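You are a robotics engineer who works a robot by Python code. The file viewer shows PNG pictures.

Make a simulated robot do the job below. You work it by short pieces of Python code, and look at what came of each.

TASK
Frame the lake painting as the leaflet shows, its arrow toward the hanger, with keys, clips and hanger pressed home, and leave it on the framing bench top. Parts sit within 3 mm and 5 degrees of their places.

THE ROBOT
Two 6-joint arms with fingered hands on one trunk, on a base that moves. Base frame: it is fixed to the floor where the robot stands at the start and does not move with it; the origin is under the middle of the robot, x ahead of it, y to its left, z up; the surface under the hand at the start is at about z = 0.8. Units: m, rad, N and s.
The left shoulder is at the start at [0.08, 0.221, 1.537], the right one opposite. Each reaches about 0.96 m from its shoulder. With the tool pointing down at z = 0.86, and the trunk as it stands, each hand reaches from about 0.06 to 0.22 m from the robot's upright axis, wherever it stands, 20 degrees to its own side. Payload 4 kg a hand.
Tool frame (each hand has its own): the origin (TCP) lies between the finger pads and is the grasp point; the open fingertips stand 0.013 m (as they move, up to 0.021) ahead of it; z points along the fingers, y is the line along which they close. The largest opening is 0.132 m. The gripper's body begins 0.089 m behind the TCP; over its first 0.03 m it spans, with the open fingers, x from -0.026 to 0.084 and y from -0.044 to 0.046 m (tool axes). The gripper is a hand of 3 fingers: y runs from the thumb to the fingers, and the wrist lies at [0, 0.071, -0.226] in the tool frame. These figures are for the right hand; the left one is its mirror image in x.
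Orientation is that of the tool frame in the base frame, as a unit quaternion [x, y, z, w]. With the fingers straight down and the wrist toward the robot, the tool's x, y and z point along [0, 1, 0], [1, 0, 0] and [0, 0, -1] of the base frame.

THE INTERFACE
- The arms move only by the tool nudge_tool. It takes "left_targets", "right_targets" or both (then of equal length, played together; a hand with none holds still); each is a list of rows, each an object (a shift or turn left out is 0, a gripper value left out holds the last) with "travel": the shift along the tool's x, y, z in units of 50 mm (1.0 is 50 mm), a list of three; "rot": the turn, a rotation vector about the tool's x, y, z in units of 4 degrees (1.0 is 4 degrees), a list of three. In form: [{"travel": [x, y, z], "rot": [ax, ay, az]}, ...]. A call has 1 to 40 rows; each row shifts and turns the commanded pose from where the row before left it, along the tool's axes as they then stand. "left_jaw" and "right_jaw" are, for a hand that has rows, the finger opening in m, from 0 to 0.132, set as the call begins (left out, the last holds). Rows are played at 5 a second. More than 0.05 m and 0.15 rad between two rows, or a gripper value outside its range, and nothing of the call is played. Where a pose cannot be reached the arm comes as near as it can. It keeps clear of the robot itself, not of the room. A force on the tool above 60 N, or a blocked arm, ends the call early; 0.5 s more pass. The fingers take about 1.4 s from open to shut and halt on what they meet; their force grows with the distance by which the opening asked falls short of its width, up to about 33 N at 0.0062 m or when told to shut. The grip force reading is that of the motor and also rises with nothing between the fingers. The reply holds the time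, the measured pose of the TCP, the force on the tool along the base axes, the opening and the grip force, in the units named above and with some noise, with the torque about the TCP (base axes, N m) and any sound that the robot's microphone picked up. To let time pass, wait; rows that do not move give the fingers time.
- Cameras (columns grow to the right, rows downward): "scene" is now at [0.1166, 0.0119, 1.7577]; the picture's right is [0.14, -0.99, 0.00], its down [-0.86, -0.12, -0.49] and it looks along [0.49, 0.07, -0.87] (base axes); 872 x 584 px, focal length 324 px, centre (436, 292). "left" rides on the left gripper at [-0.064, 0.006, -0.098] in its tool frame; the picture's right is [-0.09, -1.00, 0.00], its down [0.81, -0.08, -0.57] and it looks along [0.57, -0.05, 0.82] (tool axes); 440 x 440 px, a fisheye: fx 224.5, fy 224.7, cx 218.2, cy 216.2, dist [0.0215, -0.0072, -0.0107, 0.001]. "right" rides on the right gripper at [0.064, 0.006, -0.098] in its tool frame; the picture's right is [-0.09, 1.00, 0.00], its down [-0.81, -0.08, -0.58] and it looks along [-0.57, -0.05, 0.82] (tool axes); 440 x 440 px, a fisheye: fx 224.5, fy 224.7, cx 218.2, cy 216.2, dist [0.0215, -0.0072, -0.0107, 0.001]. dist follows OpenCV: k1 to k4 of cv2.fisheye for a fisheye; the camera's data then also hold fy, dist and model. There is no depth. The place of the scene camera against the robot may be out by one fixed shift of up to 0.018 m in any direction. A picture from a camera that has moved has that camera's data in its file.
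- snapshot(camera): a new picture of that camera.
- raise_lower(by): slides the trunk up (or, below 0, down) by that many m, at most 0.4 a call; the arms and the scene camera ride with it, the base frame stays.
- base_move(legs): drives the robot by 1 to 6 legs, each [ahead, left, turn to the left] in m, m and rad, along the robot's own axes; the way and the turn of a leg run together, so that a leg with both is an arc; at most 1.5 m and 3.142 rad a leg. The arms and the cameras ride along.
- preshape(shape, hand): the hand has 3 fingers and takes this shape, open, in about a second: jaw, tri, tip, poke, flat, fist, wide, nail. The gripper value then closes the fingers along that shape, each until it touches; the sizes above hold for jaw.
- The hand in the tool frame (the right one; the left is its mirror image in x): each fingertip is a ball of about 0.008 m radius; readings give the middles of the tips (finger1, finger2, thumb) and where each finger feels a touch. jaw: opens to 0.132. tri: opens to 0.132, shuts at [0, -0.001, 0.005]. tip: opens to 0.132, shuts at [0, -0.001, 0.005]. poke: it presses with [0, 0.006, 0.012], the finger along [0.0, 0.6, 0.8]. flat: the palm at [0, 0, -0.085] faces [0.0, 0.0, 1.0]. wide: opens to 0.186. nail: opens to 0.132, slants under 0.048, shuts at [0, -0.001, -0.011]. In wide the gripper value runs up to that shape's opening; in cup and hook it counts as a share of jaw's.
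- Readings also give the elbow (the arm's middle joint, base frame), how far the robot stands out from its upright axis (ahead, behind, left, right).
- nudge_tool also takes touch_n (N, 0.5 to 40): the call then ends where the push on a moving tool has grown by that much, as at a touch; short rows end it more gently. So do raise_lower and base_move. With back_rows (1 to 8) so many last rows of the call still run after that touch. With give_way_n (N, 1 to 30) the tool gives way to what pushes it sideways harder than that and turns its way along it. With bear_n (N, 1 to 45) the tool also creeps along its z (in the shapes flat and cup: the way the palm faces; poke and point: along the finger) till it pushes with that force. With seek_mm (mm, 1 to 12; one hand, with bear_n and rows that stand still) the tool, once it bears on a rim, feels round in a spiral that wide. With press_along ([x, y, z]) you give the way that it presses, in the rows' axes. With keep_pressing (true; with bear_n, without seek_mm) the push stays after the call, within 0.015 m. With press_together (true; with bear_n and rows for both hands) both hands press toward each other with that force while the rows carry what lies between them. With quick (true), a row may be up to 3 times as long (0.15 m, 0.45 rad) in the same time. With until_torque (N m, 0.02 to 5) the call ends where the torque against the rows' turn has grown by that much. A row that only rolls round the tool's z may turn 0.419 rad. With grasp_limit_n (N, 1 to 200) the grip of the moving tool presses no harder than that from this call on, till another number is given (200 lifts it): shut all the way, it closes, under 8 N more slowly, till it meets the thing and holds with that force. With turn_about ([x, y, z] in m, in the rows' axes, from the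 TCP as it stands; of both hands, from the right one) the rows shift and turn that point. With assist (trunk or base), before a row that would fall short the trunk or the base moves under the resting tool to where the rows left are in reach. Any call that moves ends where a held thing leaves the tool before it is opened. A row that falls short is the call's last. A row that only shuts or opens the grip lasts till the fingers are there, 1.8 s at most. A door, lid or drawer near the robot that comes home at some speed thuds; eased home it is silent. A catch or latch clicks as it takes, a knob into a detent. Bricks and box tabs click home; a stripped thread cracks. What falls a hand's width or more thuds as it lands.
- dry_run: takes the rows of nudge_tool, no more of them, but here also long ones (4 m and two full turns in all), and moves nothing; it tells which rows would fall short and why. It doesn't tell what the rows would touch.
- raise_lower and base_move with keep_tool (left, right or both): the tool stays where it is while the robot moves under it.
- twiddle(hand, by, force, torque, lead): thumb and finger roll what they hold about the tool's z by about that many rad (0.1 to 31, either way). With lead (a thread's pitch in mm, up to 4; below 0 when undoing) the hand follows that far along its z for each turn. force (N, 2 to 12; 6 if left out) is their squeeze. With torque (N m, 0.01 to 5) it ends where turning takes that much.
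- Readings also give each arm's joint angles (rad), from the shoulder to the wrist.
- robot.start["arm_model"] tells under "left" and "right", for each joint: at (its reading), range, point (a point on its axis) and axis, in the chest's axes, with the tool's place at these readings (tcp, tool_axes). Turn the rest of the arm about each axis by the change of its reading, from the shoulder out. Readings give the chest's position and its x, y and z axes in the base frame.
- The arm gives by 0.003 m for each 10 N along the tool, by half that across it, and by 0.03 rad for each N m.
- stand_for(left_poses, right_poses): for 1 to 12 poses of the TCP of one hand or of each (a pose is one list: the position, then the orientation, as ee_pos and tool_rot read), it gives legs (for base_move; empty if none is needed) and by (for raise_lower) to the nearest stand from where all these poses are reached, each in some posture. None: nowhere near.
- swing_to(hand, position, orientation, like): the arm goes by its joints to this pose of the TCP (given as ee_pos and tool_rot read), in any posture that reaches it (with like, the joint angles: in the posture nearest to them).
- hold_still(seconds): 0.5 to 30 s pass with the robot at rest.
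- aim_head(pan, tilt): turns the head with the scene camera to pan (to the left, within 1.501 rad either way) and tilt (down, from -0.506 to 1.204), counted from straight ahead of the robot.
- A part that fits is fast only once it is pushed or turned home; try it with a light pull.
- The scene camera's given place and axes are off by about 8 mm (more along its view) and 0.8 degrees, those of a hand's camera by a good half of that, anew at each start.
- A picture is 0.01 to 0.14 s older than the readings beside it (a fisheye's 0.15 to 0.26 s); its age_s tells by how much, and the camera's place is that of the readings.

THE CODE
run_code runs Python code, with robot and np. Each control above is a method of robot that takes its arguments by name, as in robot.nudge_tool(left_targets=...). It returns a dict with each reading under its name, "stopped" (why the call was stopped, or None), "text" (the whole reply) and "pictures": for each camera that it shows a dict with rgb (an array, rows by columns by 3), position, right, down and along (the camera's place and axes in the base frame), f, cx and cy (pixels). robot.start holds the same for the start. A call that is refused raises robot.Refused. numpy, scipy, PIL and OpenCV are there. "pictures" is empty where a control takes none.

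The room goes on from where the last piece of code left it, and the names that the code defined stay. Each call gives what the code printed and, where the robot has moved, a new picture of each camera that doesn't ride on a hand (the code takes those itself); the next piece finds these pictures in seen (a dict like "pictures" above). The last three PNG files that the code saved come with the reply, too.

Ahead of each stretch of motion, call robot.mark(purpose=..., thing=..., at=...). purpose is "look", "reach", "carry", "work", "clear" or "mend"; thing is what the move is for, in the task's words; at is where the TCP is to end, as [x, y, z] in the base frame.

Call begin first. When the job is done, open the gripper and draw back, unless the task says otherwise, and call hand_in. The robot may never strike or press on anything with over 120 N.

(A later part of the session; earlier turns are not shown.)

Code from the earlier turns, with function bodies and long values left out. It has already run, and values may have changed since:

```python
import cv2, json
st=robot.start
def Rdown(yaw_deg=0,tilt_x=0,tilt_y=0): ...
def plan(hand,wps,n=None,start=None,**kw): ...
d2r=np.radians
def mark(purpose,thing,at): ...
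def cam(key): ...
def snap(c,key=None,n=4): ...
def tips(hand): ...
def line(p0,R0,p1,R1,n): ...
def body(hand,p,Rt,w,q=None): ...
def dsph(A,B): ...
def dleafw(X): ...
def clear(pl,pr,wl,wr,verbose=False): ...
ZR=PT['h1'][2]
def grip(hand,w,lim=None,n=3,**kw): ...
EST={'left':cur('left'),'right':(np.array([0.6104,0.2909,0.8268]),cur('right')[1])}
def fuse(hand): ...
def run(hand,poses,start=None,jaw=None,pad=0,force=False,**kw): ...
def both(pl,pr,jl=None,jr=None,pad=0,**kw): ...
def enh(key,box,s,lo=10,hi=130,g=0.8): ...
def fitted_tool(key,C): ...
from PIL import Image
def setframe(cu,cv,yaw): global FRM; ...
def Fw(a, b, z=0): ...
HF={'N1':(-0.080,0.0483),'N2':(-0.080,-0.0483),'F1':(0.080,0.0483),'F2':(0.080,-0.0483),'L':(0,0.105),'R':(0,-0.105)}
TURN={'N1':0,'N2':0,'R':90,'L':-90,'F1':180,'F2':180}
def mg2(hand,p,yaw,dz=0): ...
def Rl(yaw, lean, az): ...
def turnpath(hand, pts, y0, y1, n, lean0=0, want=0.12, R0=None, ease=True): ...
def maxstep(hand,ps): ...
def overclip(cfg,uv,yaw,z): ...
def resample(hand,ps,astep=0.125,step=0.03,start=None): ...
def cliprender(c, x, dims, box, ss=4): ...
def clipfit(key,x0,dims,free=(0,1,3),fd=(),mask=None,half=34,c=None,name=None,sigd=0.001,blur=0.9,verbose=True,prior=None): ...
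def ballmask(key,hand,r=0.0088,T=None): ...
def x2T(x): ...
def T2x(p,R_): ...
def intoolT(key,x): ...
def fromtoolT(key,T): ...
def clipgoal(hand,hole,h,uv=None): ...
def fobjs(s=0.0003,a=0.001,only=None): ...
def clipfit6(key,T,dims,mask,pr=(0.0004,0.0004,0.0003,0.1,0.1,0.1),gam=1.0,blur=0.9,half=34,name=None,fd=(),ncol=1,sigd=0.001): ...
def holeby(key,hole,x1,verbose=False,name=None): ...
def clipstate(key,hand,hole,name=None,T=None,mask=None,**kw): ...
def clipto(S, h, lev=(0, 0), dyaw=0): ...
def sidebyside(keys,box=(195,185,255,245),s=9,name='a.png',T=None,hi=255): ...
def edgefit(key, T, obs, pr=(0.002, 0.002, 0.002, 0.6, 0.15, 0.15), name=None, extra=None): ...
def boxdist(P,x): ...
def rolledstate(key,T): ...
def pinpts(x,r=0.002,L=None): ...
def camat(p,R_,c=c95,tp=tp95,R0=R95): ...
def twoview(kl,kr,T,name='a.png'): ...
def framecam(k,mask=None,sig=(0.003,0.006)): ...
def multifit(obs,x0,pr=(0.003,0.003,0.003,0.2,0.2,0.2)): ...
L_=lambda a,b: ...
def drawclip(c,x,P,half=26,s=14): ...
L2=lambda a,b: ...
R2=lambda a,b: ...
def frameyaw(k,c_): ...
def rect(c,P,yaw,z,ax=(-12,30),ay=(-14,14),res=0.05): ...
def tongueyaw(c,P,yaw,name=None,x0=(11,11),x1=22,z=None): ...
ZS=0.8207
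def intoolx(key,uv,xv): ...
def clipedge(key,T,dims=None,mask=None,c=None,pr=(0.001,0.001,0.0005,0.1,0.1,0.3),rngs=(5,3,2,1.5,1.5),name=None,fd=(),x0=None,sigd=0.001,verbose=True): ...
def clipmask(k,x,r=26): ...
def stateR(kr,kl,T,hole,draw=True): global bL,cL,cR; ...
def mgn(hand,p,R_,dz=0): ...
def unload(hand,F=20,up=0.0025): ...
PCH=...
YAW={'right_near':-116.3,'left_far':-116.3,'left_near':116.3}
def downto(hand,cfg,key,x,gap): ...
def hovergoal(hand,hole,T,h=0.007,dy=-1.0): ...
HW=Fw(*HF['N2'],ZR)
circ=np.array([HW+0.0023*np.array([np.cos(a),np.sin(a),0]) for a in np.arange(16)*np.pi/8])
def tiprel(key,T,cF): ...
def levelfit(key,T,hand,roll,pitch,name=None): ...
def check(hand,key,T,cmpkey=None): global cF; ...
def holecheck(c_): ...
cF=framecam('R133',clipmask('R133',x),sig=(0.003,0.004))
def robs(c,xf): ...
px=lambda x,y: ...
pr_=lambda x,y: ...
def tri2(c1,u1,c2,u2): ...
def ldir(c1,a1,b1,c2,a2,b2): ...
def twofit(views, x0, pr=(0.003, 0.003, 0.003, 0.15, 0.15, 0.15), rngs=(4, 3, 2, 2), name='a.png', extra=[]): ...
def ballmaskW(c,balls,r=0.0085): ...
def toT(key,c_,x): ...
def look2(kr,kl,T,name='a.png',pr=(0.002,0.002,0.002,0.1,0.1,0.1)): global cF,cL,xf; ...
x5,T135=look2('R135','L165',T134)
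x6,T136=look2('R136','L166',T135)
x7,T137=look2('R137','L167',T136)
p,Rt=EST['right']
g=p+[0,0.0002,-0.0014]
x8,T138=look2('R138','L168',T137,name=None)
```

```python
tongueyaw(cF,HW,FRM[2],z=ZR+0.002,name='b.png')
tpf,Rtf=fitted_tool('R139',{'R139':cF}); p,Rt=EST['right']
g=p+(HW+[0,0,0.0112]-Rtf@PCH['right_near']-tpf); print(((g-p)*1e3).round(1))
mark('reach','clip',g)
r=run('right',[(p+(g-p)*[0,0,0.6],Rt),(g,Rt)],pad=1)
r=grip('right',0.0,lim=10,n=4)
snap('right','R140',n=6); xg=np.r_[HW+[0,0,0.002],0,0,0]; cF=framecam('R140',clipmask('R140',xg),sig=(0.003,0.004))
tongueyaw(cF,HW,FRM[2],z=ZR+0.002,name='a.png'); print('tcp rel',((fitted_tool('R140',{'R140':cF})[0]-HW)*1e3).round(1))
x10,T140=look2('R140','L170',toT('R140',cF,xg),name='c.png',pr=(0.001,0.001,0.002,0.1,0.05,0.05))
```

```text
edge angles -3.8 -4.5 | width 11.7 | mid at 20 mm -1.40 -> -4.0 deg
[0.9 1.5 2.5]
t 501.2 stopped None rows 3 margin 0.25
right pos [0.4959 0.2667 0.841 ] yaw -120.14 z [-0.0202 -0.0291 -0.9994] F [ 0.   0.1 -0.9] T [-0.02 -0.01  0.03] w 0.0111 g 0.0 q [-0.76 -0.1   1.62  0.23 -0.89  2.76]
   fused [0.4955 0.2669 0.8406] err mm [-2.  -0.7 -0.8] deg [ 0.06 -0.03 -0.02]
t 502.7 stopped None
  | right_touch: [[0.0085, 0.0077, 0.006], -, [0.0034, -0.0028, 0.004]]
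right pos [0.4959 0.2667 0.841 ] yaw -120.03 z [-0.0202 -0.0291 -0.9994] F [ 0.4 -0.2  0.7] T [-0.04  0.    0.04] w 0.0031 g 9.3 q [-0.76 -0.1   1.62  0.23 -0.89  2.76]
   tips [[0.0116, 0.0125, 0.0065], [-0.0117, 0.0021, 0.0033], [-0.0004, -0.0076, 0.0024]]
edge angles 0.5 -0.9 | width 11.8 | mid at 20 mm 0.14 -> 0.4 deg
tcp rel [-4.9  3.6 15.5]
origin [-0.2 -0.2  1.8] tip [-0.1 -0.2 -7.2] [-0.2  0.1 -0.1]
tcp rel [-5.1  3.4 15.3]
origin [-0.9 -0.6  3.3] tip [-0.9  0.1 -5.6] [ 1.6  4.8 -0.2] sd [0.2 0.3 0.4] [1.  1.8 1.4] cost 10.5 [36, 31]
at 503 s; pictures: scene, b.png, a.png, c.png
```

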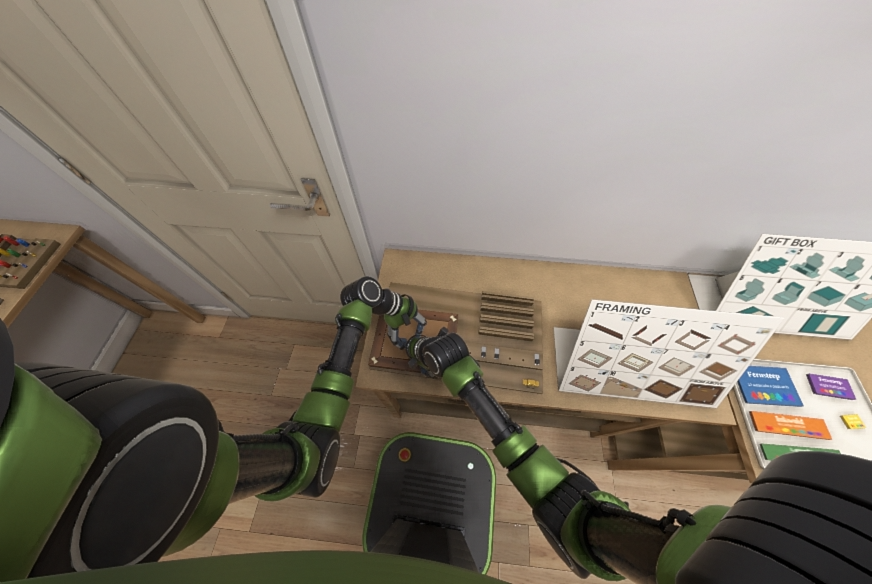

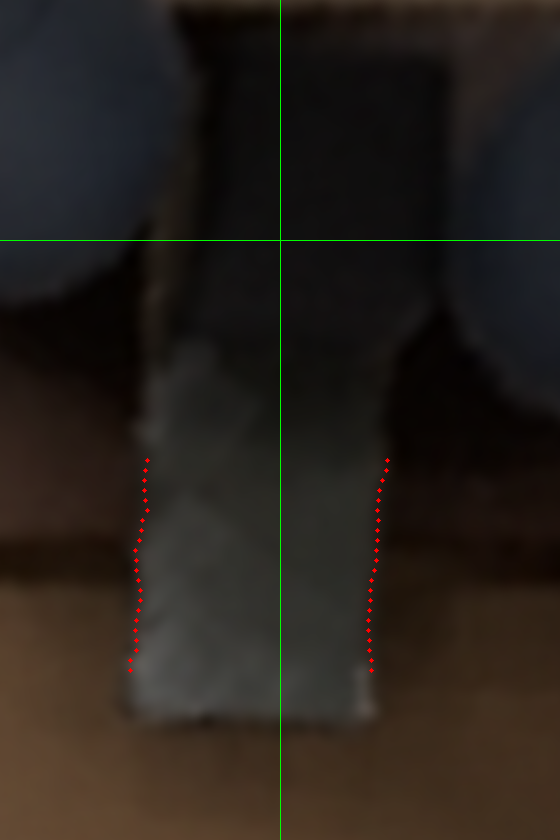

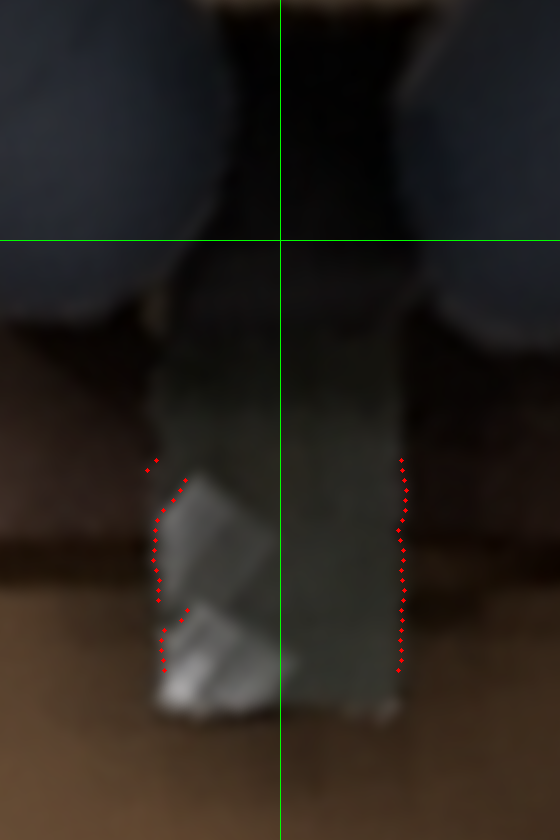

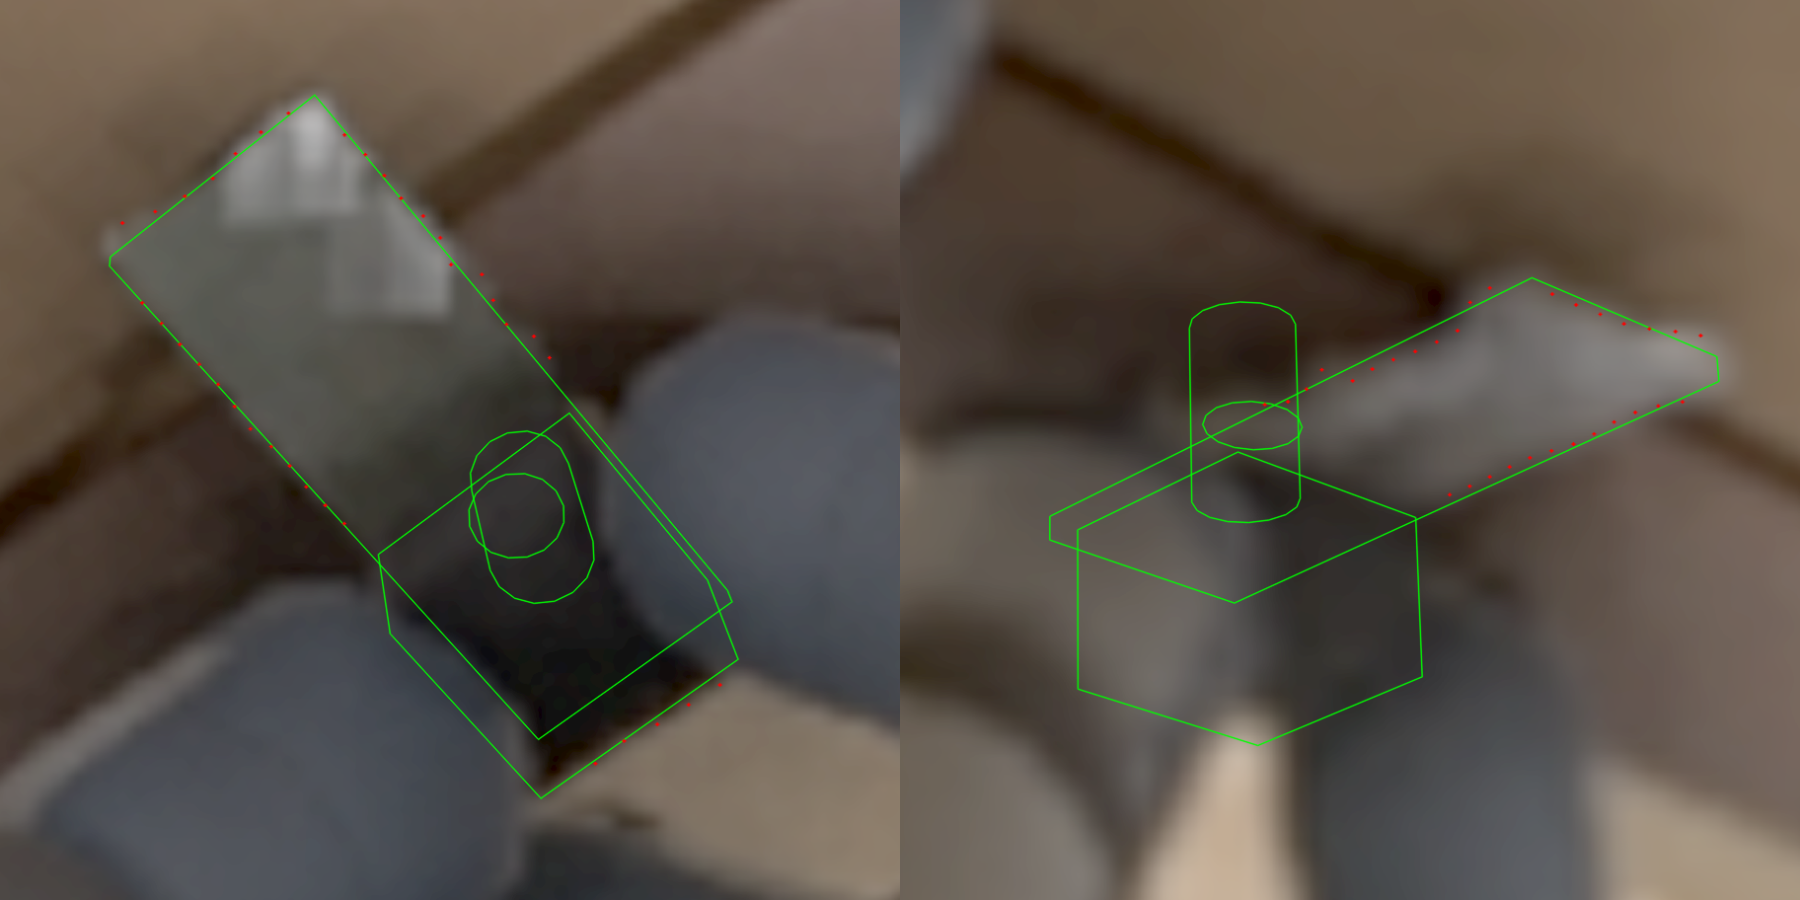

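```python
mark('work','clip',EST['right'][0]+[0,0,-0.003])
r=run('right',[EST['right']]*9,bear_n=20)
snap('right','R141',n=6); xg=np.r_[HW+[0,0,0.000],0,0,0]; cF=framecam('R141',clipmask('R141',xg),sig=(0.003,0.004))
tongueyaw(cF,HW,FRM[2],z=ZR,name='a.png')
x11,T141=look2('R141','L171',toT('R141',cF,xg),name='c.png',pr=(0.001,0.001,0.002,0.1,0.05,0.05))
```

```text
t 504.9 stopped None rows 9 margin 0.251
  | right_touch: [[0.0098, 0.0101, 0.0091], -, [0.0015, -0.004, 0.0064]]
  | heard: snap
right pos [0.4974 0.2689 0.8367] yaw -120.03 z [-0.0139 -0.0291 -0.9995] F [-1.9 -0.3 19.1] T [-0.21 -0.04 -0.03] w 0.0055 g 9.9 q [-0.76 -0.1   1.6   0.23 -0.87  2.76]
   fused [0.4969 0.2686 0.8364] err mm [-0.6  1.  -4.9] deg [-0.05 -0.37  0.01]
edge angles -0.1 -2.1 | width 11.7 | mid at 20 mm 0.18 -> 0.5 deg
origin [0. 0. 0.] tip [ 0.  0. -9.] [ 0. -0.  0.]
tcp rel [-4.   5.2 11.6]
origin [-0.5  0.2  1. ] tip [-0.5  0.3 -8. ] [ 0.9  0.8 -0.2] sd [0.2 0.3 0.5] [1.  1.7 1.6] cost 6.3 [32, 31]
at 505 s; pictures: scene, a.png, c.png
```

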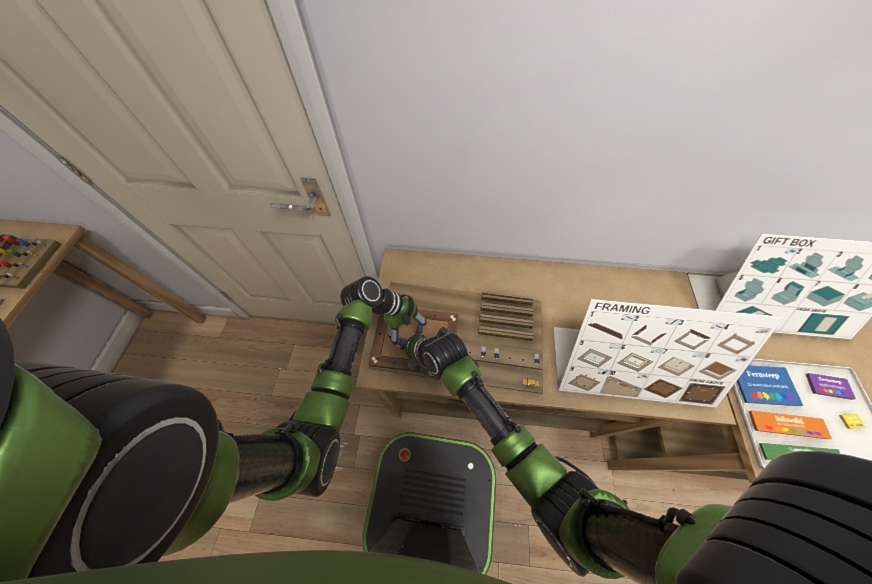

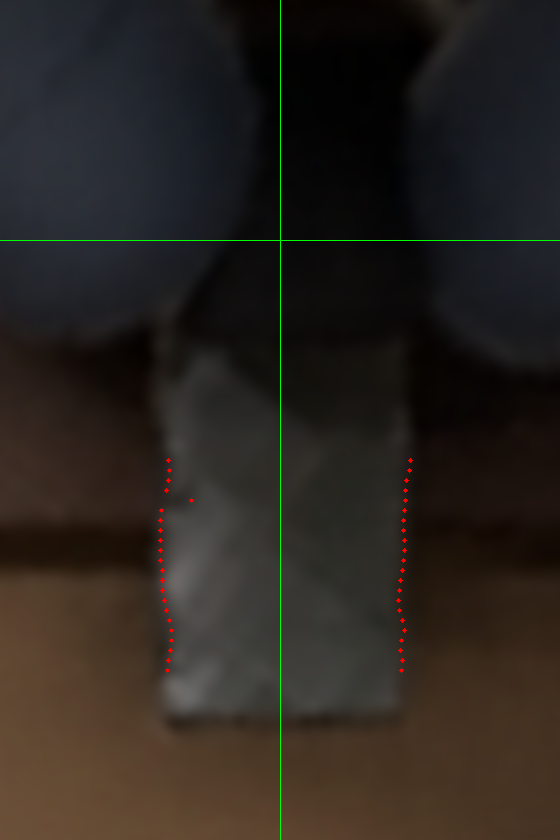

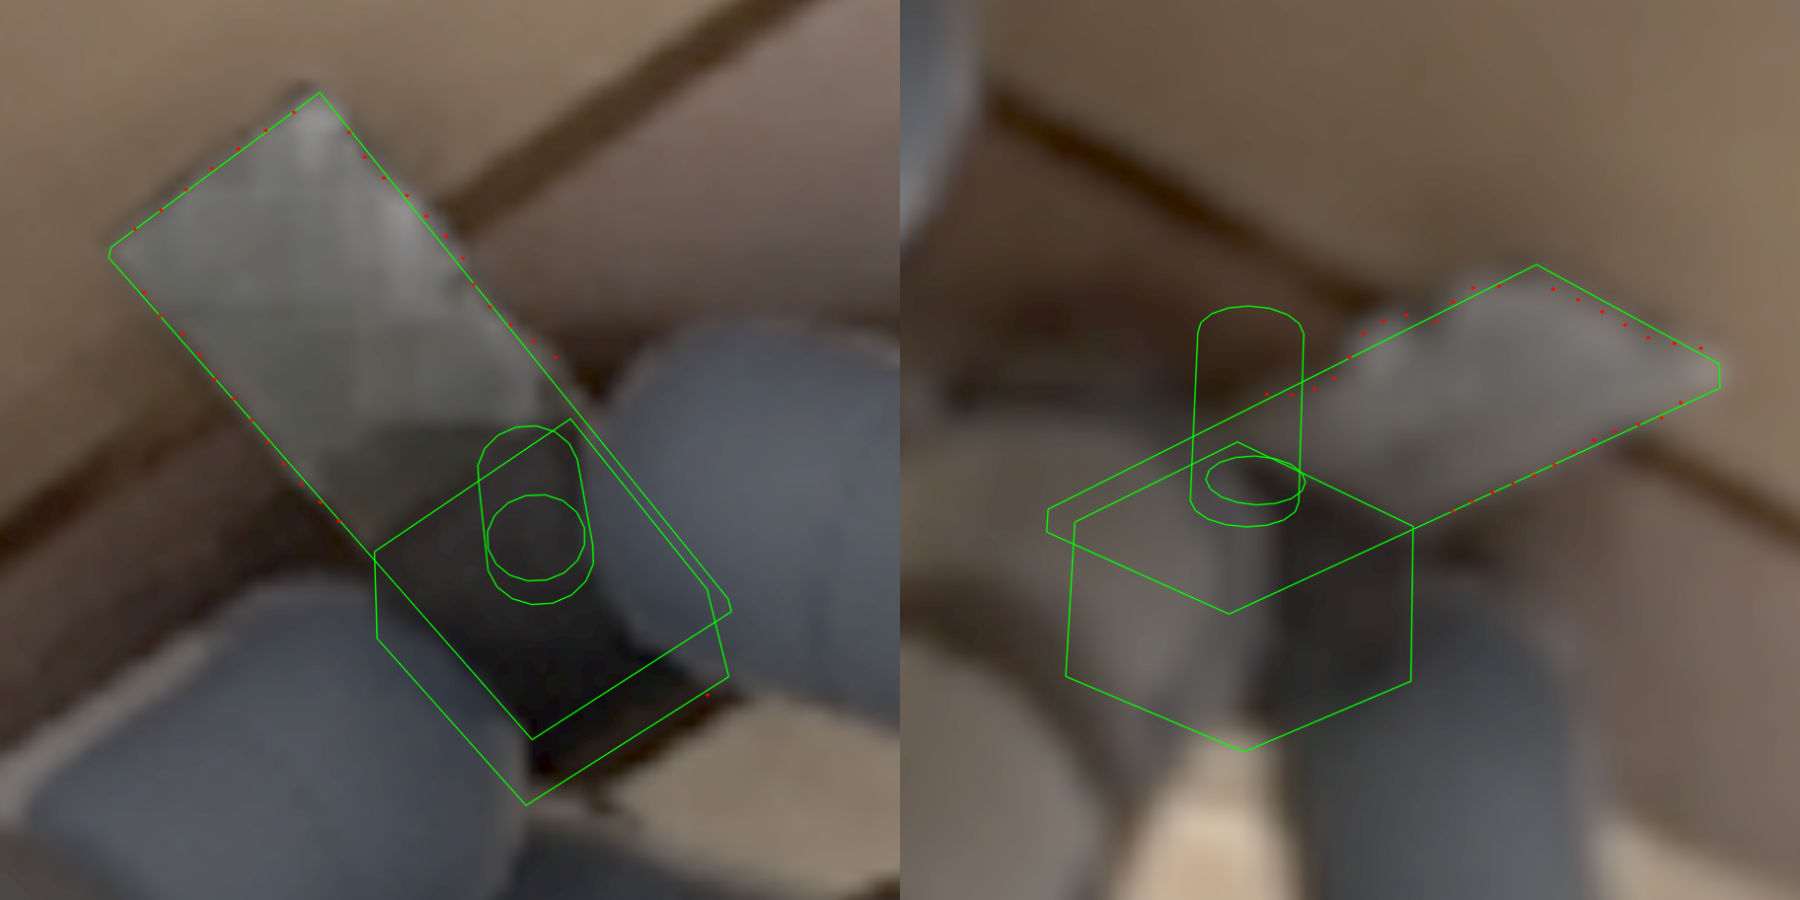

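```python
def sethole(h):
    global HW,circ
    HW=Fw(*HF[h],ZR); circ=np.array([HW+0.0023*np.array([np.cos(a),np.sin(a),0]) for a in np.linspace(0,2*np.pi,16,endpoint=False)])
N1=Fw(*HF['N1'],ZR); print(N1)
for cfg,hand in (('right_near','right'),('left_near','left'),('left_far','left')):
    for h in ('N1','F2','L'):
        y=YAW[cfg]+TURN[h]+FRM[2]; q,R_=overclip(cfg,Fw(*HF[h])[:2],y,0.842)
        print(cfg,h,round(y),[mgn(hand,q,R_,dz) for dz in (0,0.04,0.08)])
    for v in (0.112,0.074,-0.042):
        q,R_=overclip(cfg,(0.5615,v),YAW[cfg],0.836); print(cfg,v,[mgn(hand,q,R_,dz) for dz in (0,0.04,0.08)])
qr,Rr=overclip('right_near',N1[:2],-116,0.845)
for az in (30,40,50,60):
  for d in (0.085,):
    for lean in (15,25):
        P=np.r_[N1[:2]+d*np.array([np.cos(d2r(az)),np.sin(d2r(az))]),0.852]; R_=Rdown(az+90,0,lean)
        print(az,d,lean,'m',mgn('left',P,R_),'clr %.3f'%dsph(body('left',P,R_,0.02),body('right',qr,Rr,0.004)))
```

```text
[0.4981 0.3609 0.8238]
right_near N1 -115 [np.float64(0.16), np.float64(0.19), np.float64(0.24)]
right_near F2 65 [None, None, None]
right_near L -205 [np.float64(0.05), None, None]
right_near 0.112 [np.float64(0.87), np.float64(0.71), np.float64(0.54)]
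right_near 0.074 [np.float64(0.84), np.float64(0.73), np.float64(0.56)]
right_near -0.042 [np.float64(0.63), np.float64(0.71), np.float64(0.54)]
left_near N1 117 [np.float64(0.74), np.float64(0.84), np.float64(0.75)]
left_near F2 297 [np.float64(0.14), np.float64(0.08), None]
left_near L 27 [np.float64(-0.09), np.float64(0.03), np.float64(0.17)]
left_near 0.112 [np.float64(0.42), np.float64(0.47), np.float64(0.31)]
left_near 0.074 [np.float64(0.34), np.float64(0.38), np.float64(0.23)]
left_near -0.042 [np.float64(0.16), np.float64(0.08), None]
left_far N1 -115 [np.float64(0.49), np.float64(0.58), np.float64(0.68)]
left_far F2 65 [np.float64(0.34), np.float64(0.2), np.float64(0.06)]
left_far L -205 [np.float64(0.53), np.float64(0.59), np.float64(0.61)]
left_far 0.112 [np.float64(0.33), np.float64(0.21), np.float64(0.07)]
left_far 0.074 [np.float64(0.24), np.float64(0.11), None]
left_far -0.042 [None, None, None]
30 0.085 15 m 0.5 clr 0.024
30 0.085 25 m 0.4 clr 0.026
40 0.085 15 m 0.58 clr 0.021
40 0.085 25 m 0.47 clr 0.023
50 0.085 15 m 0.67 clr 0.021
50 0.085 25 m 0.55 clr 0.023
60 0.085 15 m 0.75 clr 0.020
60 0.085 25 m 0.63 clr 0.024
at 505 s; pictures: none, as the robot has not moved
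```

```python
mark('clear','clip',EST['right'][0]+[0,0,0.02])
unload('right',F=15,up=0.002)
p,Rt=EST['right']
q,Rq=overclip('right_near',(0.5615,-0.042),-116.3,ZS+0.0147+0.012)
up=p+[0,0,0.022]
pr_=[(p,Rt),(p+[0,0,0.008],Rt)]
rest=plan('right',[(up,Rt),(np.r_[q[:2]+[-0.008,0.04],0.864],Rq),(q,Rq)],step=0.035,astep=0.13,rnd=0.02,start=pr_[-1])[1]
pr_+=rest
az=40; P=np.r_[N1[:2]+0.088*np.array([np.cos(d2r(az)),np.sin(d2r(az))]),0.852]; R_=Rdown(az+90,0,20)
n=len(pr_); pl_=[EST['left']]*2+line(*EST['left'],P,R_,n-5); pl_+=[pl_[-1]]*(n-len(pl_))
print(n,[a[0].round(3).tolist() for a in pr_]); clear(pl_,pr_,0.02,0.017)
mark('reach','clip',q)
r=both(pl_,pr_,jr=0.017,pad=3)
snap('right','R142',n=6)
Tn,x,_=clipedge('R142',None,x0=np.r_[0.5615,-0.042,ZS,0,0,0],mask=ballmask('R142','right'),pr=(0.003,0.003,1e-5,1e-4,1e-4,0.2),rngs=(8,6,4,3,2,1.5,1.5),name='a.png')
Image.fromarray(cv2.resize(cam('R142')['rgb'],None,fx=2,fy=2,interpolation=cv2.INTER_CUBIC)).save('b.png')
```

```text
t 505.7 stopped None rows 2 margin 0.251
  | right_touch: [[0.0093, 0.0082, 0.0046], -, [0.0036, -0.0029, 0.0041]]
right pos [0.498  0.2695 0.8382] yaw -120.03 z [-0.0202 -0.0355 -0.9992] F [2.1 3.5 1.7] T [-0.02  0.03  0.03] w 0.0035 g 9.9 q [-0.76 -0.1   1.61  0.23 -0.89  2.76]
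   fused [0.4974 0.2685 0.8378] err mm [ 0.6 -0.1 -0.6] deg [-0.33  0.39 -0.03]
12 [[0.497, 0.269, 0.838], [0.497, 0.269, 0.846], [0.5, 0.25, 0.861], [0.507, 0.217, 0.861], [0.513, 0.185, 0.862], [0.519, 0.152, 0.862], [0.525, 0.12, 0.862], [0.532, 0.087, 0.863], [0.538, 0.055, 0.863], [0.544, 0.022, 0.864], [0.55, -0.009, 0.859], [0.556, -0.039, 0.847]]
clear: arms 0.016 sheetsL 0.139 sheetsR 0.004 leaflet 0.002 lowL 0.835 lowR 0.825
t 509.7 stopped None
left pos [0.5653 0.4169 0.8511] yaw 130.07 z [-0.2657 -0.2238 -0.9377] F [0.1 0.5 0.7] T [ 0.01 -0.04  0.03] w 0.0195 g 0.1 q [ 0.27 -0.01  1.51  0.77 -1.49  2.07]
   fused [0.5658 0.417  0.851 ] err mm [ 0.3 -0.5 -1. ] deg [-0.23  0.22  0.07]
right pos [ 0.5543 -0.0408  0.8468] yaw -116.40 z [-0.0217 -0.0311 -0.9993] F [ 0.3 -0.   0.2] T [ 0.03 -0.    0.03] w 0.0178 g 0.1 q [ 0.24 -0.16  1.7   0.65 -1.42  1.72]
   fused [ 0.5542 -0.041   0.8473] err mm [-1.9 -1.6 -0.1] deg [ 0.02  0.27 -0.12]
R142 pos [ 0.5613 -0.0404  0.8207] ypr [-0.6 -0.  -0. ] sd rpy [0.  0.  0.7] head [ 6.2 -4.7 18.4] tip [ 6.2 -5.3 35.9] n 61 cost 7.4
at 510 s; pictures: scene, a.png, b.png
```

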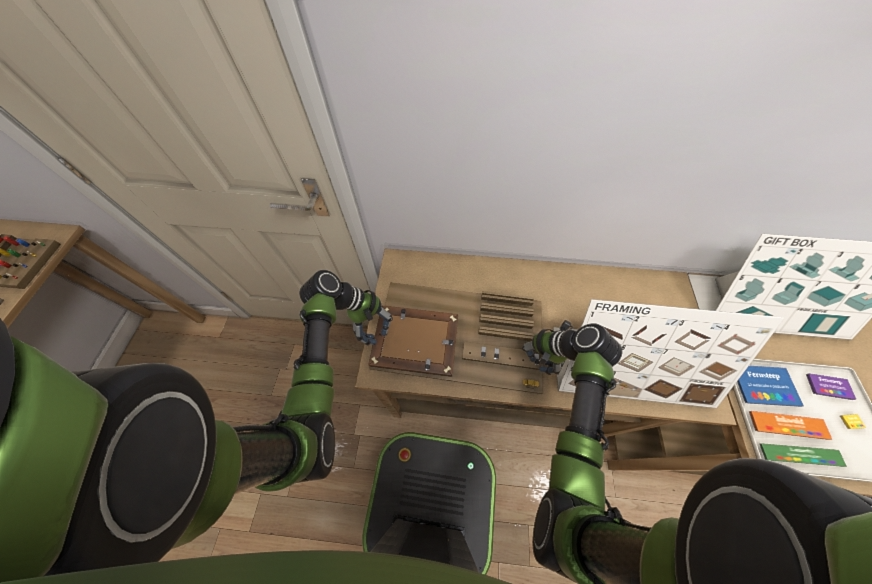

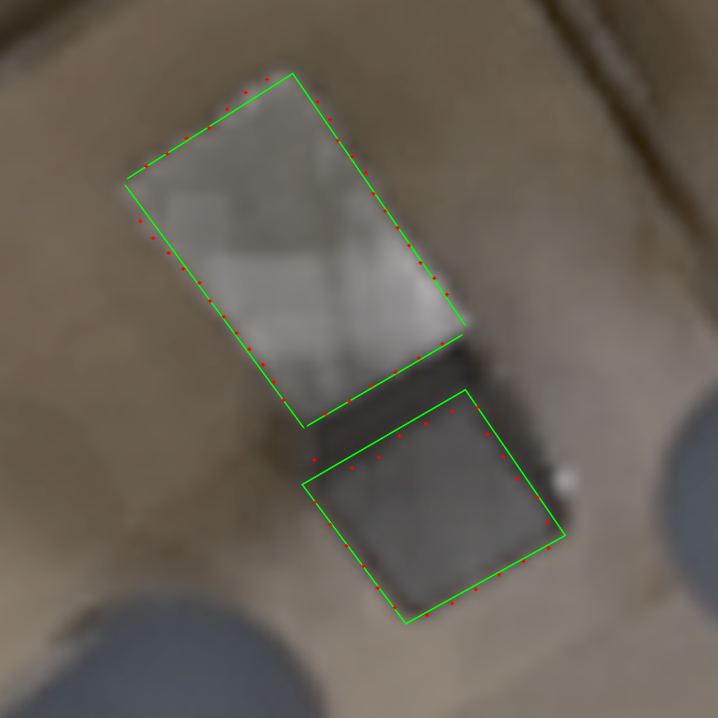

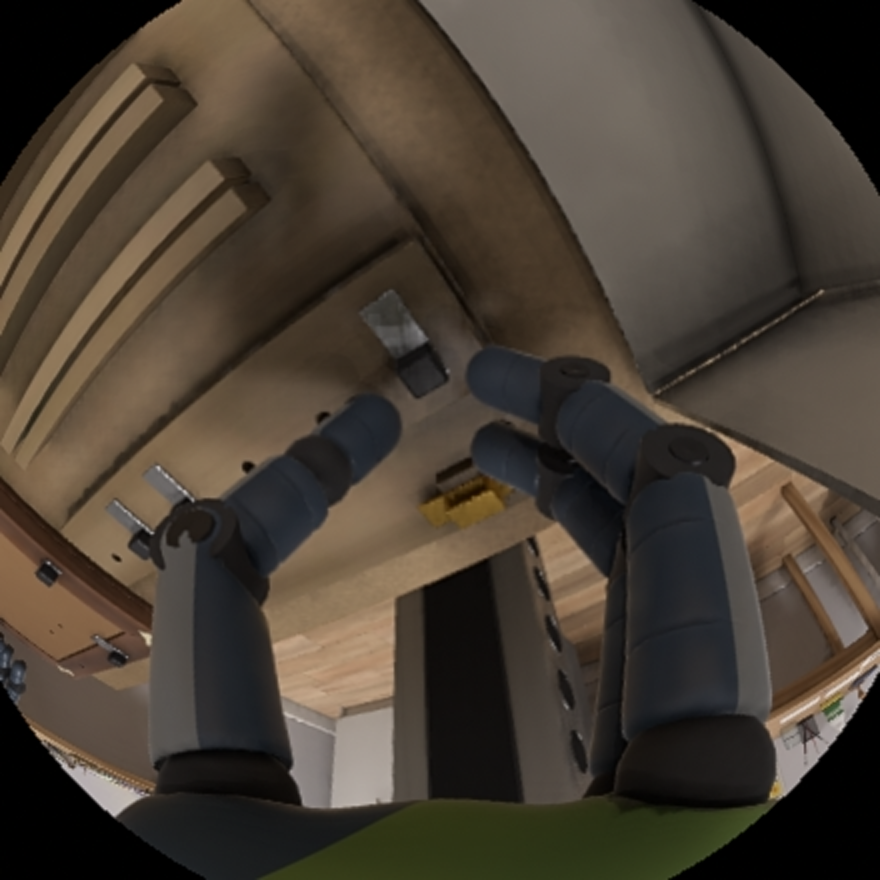

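```python
g,Rg=downto('right','right_near','R142',x,0.0015); print(g,EST['right'][0])
for pp in (EST['right'],(g,Rg)):
    B=body('right',*pp,0.017); d=dleafw(B[:,:3])-B[:,3]; i=np.argsort(d)[:3]; print(d[i].round(3),B[i].round(3))
c=snap('scene','S63',n=3)
a=cv2.resize(c['rgb'][280:420,520:680],None,fx=6,fy=6,interpolation=cv2.INTER_CUBIC); b=cv2.resize(cam('S62')['rgb'][280:420,520:680],None,fx=6,fy=6,interpolation=cv2.INTER_CUBIC)
Image.fromarray(np.hstack([a,b])).save('a.png')
c=snap('left','L172',n=6); Image.fromarray(cv2.resize(c['rgb'],None,fx=2,fy=2,interpolation=cv2.INTER_CUBIC)).save('b.png')
```

```text
[ 0.5568 -0.0365  0.836 ] [ 0.5548 -0.0405  0.8473]
[0.001 0.017 0.018] [[ 0.545 -0.087  0.894  0.011]
 [ 0.615 -0.073  0.952  0.022]
 [ 0.55  -0.078  0.862  0.009]]
[0.005 0.02  0.022] [[ 0.547 -0.083  0.883  0.011]
 [ 0.525 -0.072  0.883  0.011]
 [ 0.555 -0.066  0.922  0.012]]
at 510 s; pictures: a.png, b.png
```

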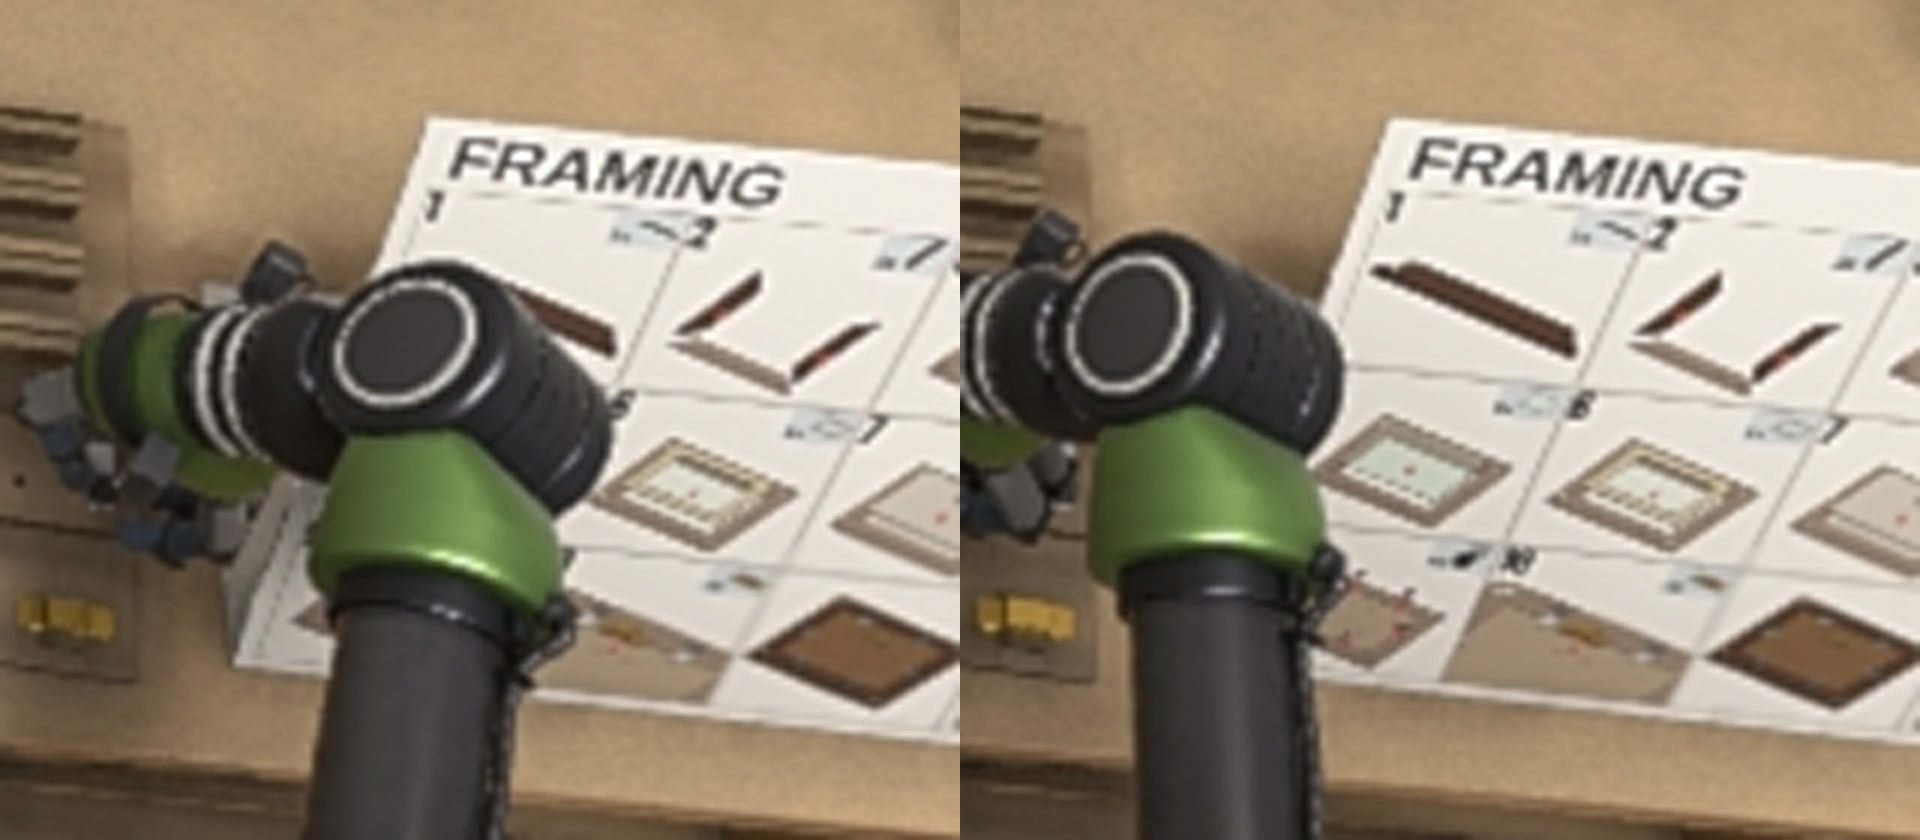

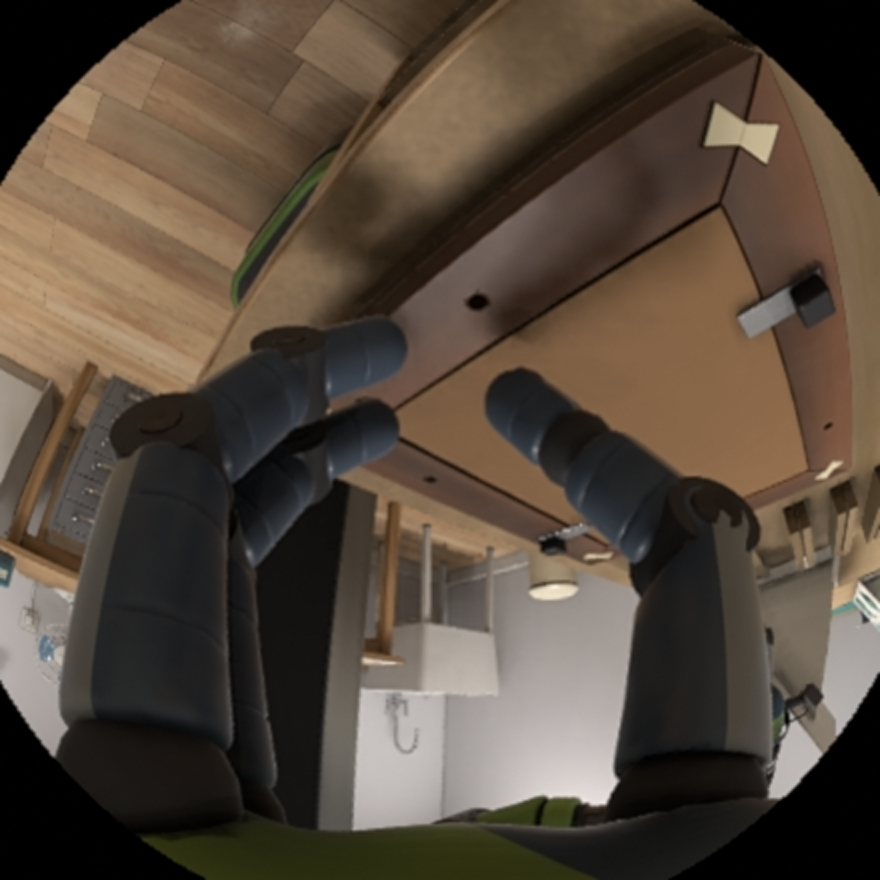

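```python
mark('reach','clip',g)
p,Rt=EST['right']
r=run('right',[(p+(g-p)*[0.8,0.8,0.25],Rg),(p+(g-p)*[1,1,0.6],Rg),(g,Rg)],pad=3)
snap('right','R143',n=5)
Tn,x,_=clipedge('R143',None,x0=x,mask=ballmask('R143','right'),pr=(0.002,0.002,1e-5,1e-4,1e-4,0.2),rngs=(6,4,3,2,1.5,1.5),name='a.png')
g2,_=downto('right','right_near','R143',x,0.0015); print(((g2-EST['right'][0])*1e3).round(1))
```

```text
t 511.0 stopped None rows 6 margin 0.613
right pos [ 0.5576 -0.0363  0.8351] yaw -116.88 z [-0.0219 -0.031  -0.9993] F [-0.4 -0.2  0.5] T [-0.01 -0.04  0.01] w 0.0178 g 0.1 q [ 0.23 -0.15  1.65  0.65 -1.37  1.72]
   fused [ 0.5576 -0.0368  0.835 ] err mm [ 0.9 -0.3 -1. ] deg [-0.03  0.22 -0.01]
R143 pos [ 0.563  -0.0407  0.8207] ypr [ 0. -0. -0.] sd rpy [0.  0.  0.6] head [6.3 0.3 5.6] tip [ 6.4 -0.3 23.1] n 60 cost 6.0 
[ 0.1 -0.3  1.6]
at 511 s; pictures: scene, a.png
```

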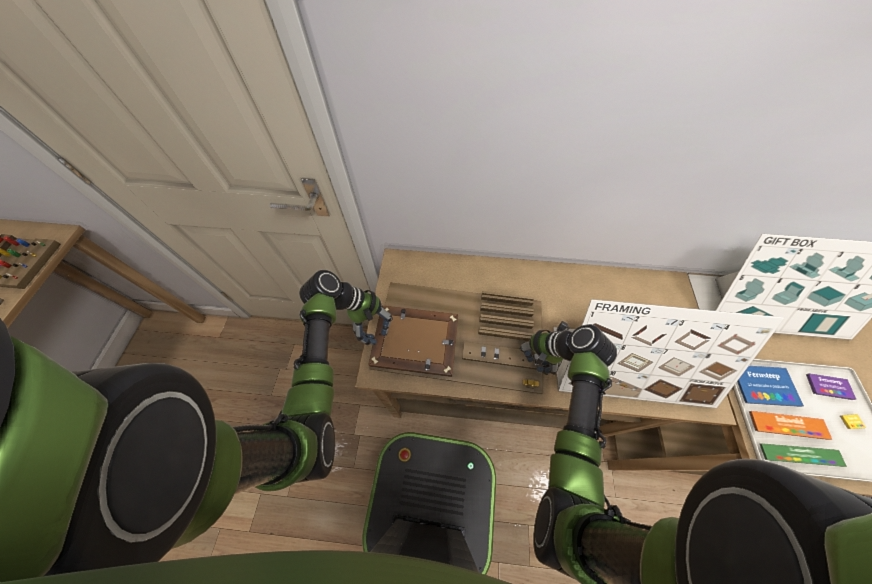

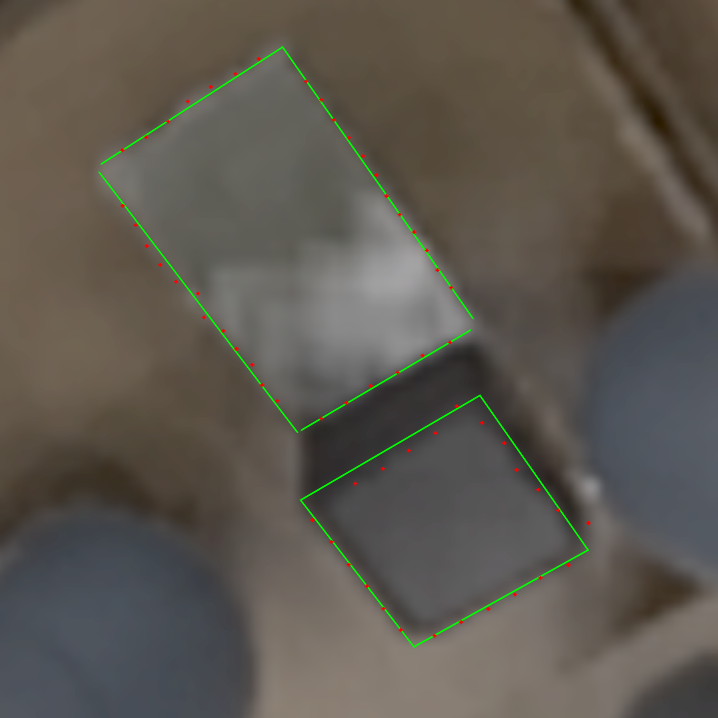

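```python
r=run('right',[EST['right']]*3,bear_n=1.5)
r=grip('right',0.0,lim=4.5,bear_n=1); EST['right']=fuse('right')
snap('right','R144',n=5)
T144,x144,_=clipedge('R144',None,x0=x,mask=ballmask('R144','right'),pr=(0.002,0.002,0.001,1e-4,1e-4,0.2),rngs=(6,4,3,2,1.5,1.5))
p,Rt=EST['right']
mark('carry','clip',p+[0,0,0.02])
r=run('right',[(p+[0,0,z],Rt) for z in (0.004,0.009,0.014,0.021)],pad=3)
snap('right','R145',n=6)
T145,x145,_=clipedge('R145',T144,mask=ballmask('R145','right'),pr=(0.001,0.001,0.0006,0.1,0.1,0.2),rngs=(6,4,3,2,1.5,1.5),name='b.png')
T145l=levelfit('R145',T144,'right',0,0)
sidebyside(['R144','R145'],box=(180,135,260,230),s=9,T=T144); print(tips('right').round(4))
```

```text
t 511.8 stopped None rows 3 margin 0.632
  | right_touch: [-, -, [0.0017, -0.0188, 0.0156]]
right pos [ 0.5576 -0.0362  0.835 ] yaw -116.88 z [-0.0219 -0.031  -0.9993] F [ 0.7 -0.2  0.7] T [ 0.   -0.05  0.02] w 0.0178 g 0.1 q [ 0.23 -0.15  1.65  0.65 -1.37  1.72]
   fused [ 0.5576 -0.0368  0.8349] err mm [ 0.8 -0.2 -1. ] deg [ 0.01 -0.    0.  ]
t 513.3 stopped None
  | right_touch: [[0.009, 0.006, 0.006], -, [0.004, -0.0049, 0.0033]]
right pos [ 0.5567 -0.0367  0.8351] yaw -116.88 z [-0.0219 -0.031  -0.9993] F [-0.5  0.5  0.1] T [ 0.01  0.01 -0.01] w 0.0046 g 5.2 q [ 0.23 -0.15  1.65  0.65 -1.37  1.72]
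   tips [[0.011, 0.0104, 0.0059], [-0.0117, 0.006, 0.0037], [0.0, -0.0109, 0.0034]]
R144 pos [ 0.5632 -0.0416  0.8203] ypr [ 2.8 -0.  -0. ] sd rpy [0. 0. 1.] head [ 6.1 -0.2  5. ] tip [ 6.2 -0.8 22.5] n 37 cost 2.7 
t 514.8 stopped None rows 7 margin 0.585
  | right_touch: [[0.0086, 0.0063, 0.006], -, [0.0042, -0.0047, 0.0038]]
right pos [ 0.5566 -0.0375  0.8562] yaw -116.88 z [-0.0219 -0.031  -0.9993] F [-0.3  0.4 -0.3] T [ 0.01  0.02 -0.01] w 0.0041 g 4.5 q [ 0.23 -0.16  1.72  0.65 -1.42  1.76]
   fused [ 0.557  -0.0373  0.8557] err mm [-0.3  0.5  0.2] deg [-0.03  0.06  0.03]
R145 pos [ 0.5627 -0.0398  0.842 ] ypr [ 2.5  0.8 -1.2] sd rpy [3.1 2.7 1.1] head [5.9 0.  4.5] tip [ 6.2 -1.  22. ] n 45 cost 6.7 
R145 pos [ 0.5625 -0.0397  0.8417] ypr [ 2.9  0.  -0. ] sd rpy [0.1 0.1 0.9] head [ 5.8 -0.1  4.8] tip [ 5.9 -0.7 22.3] n 45 cost 7.3 
[[ 0.011   0.0104  0.0059]
 [-0.0117  0.006   0.0037]
 [-0.0004 -0.0106  0.0035]]
at 515 s; pictures: scene, b.png, a.png
```

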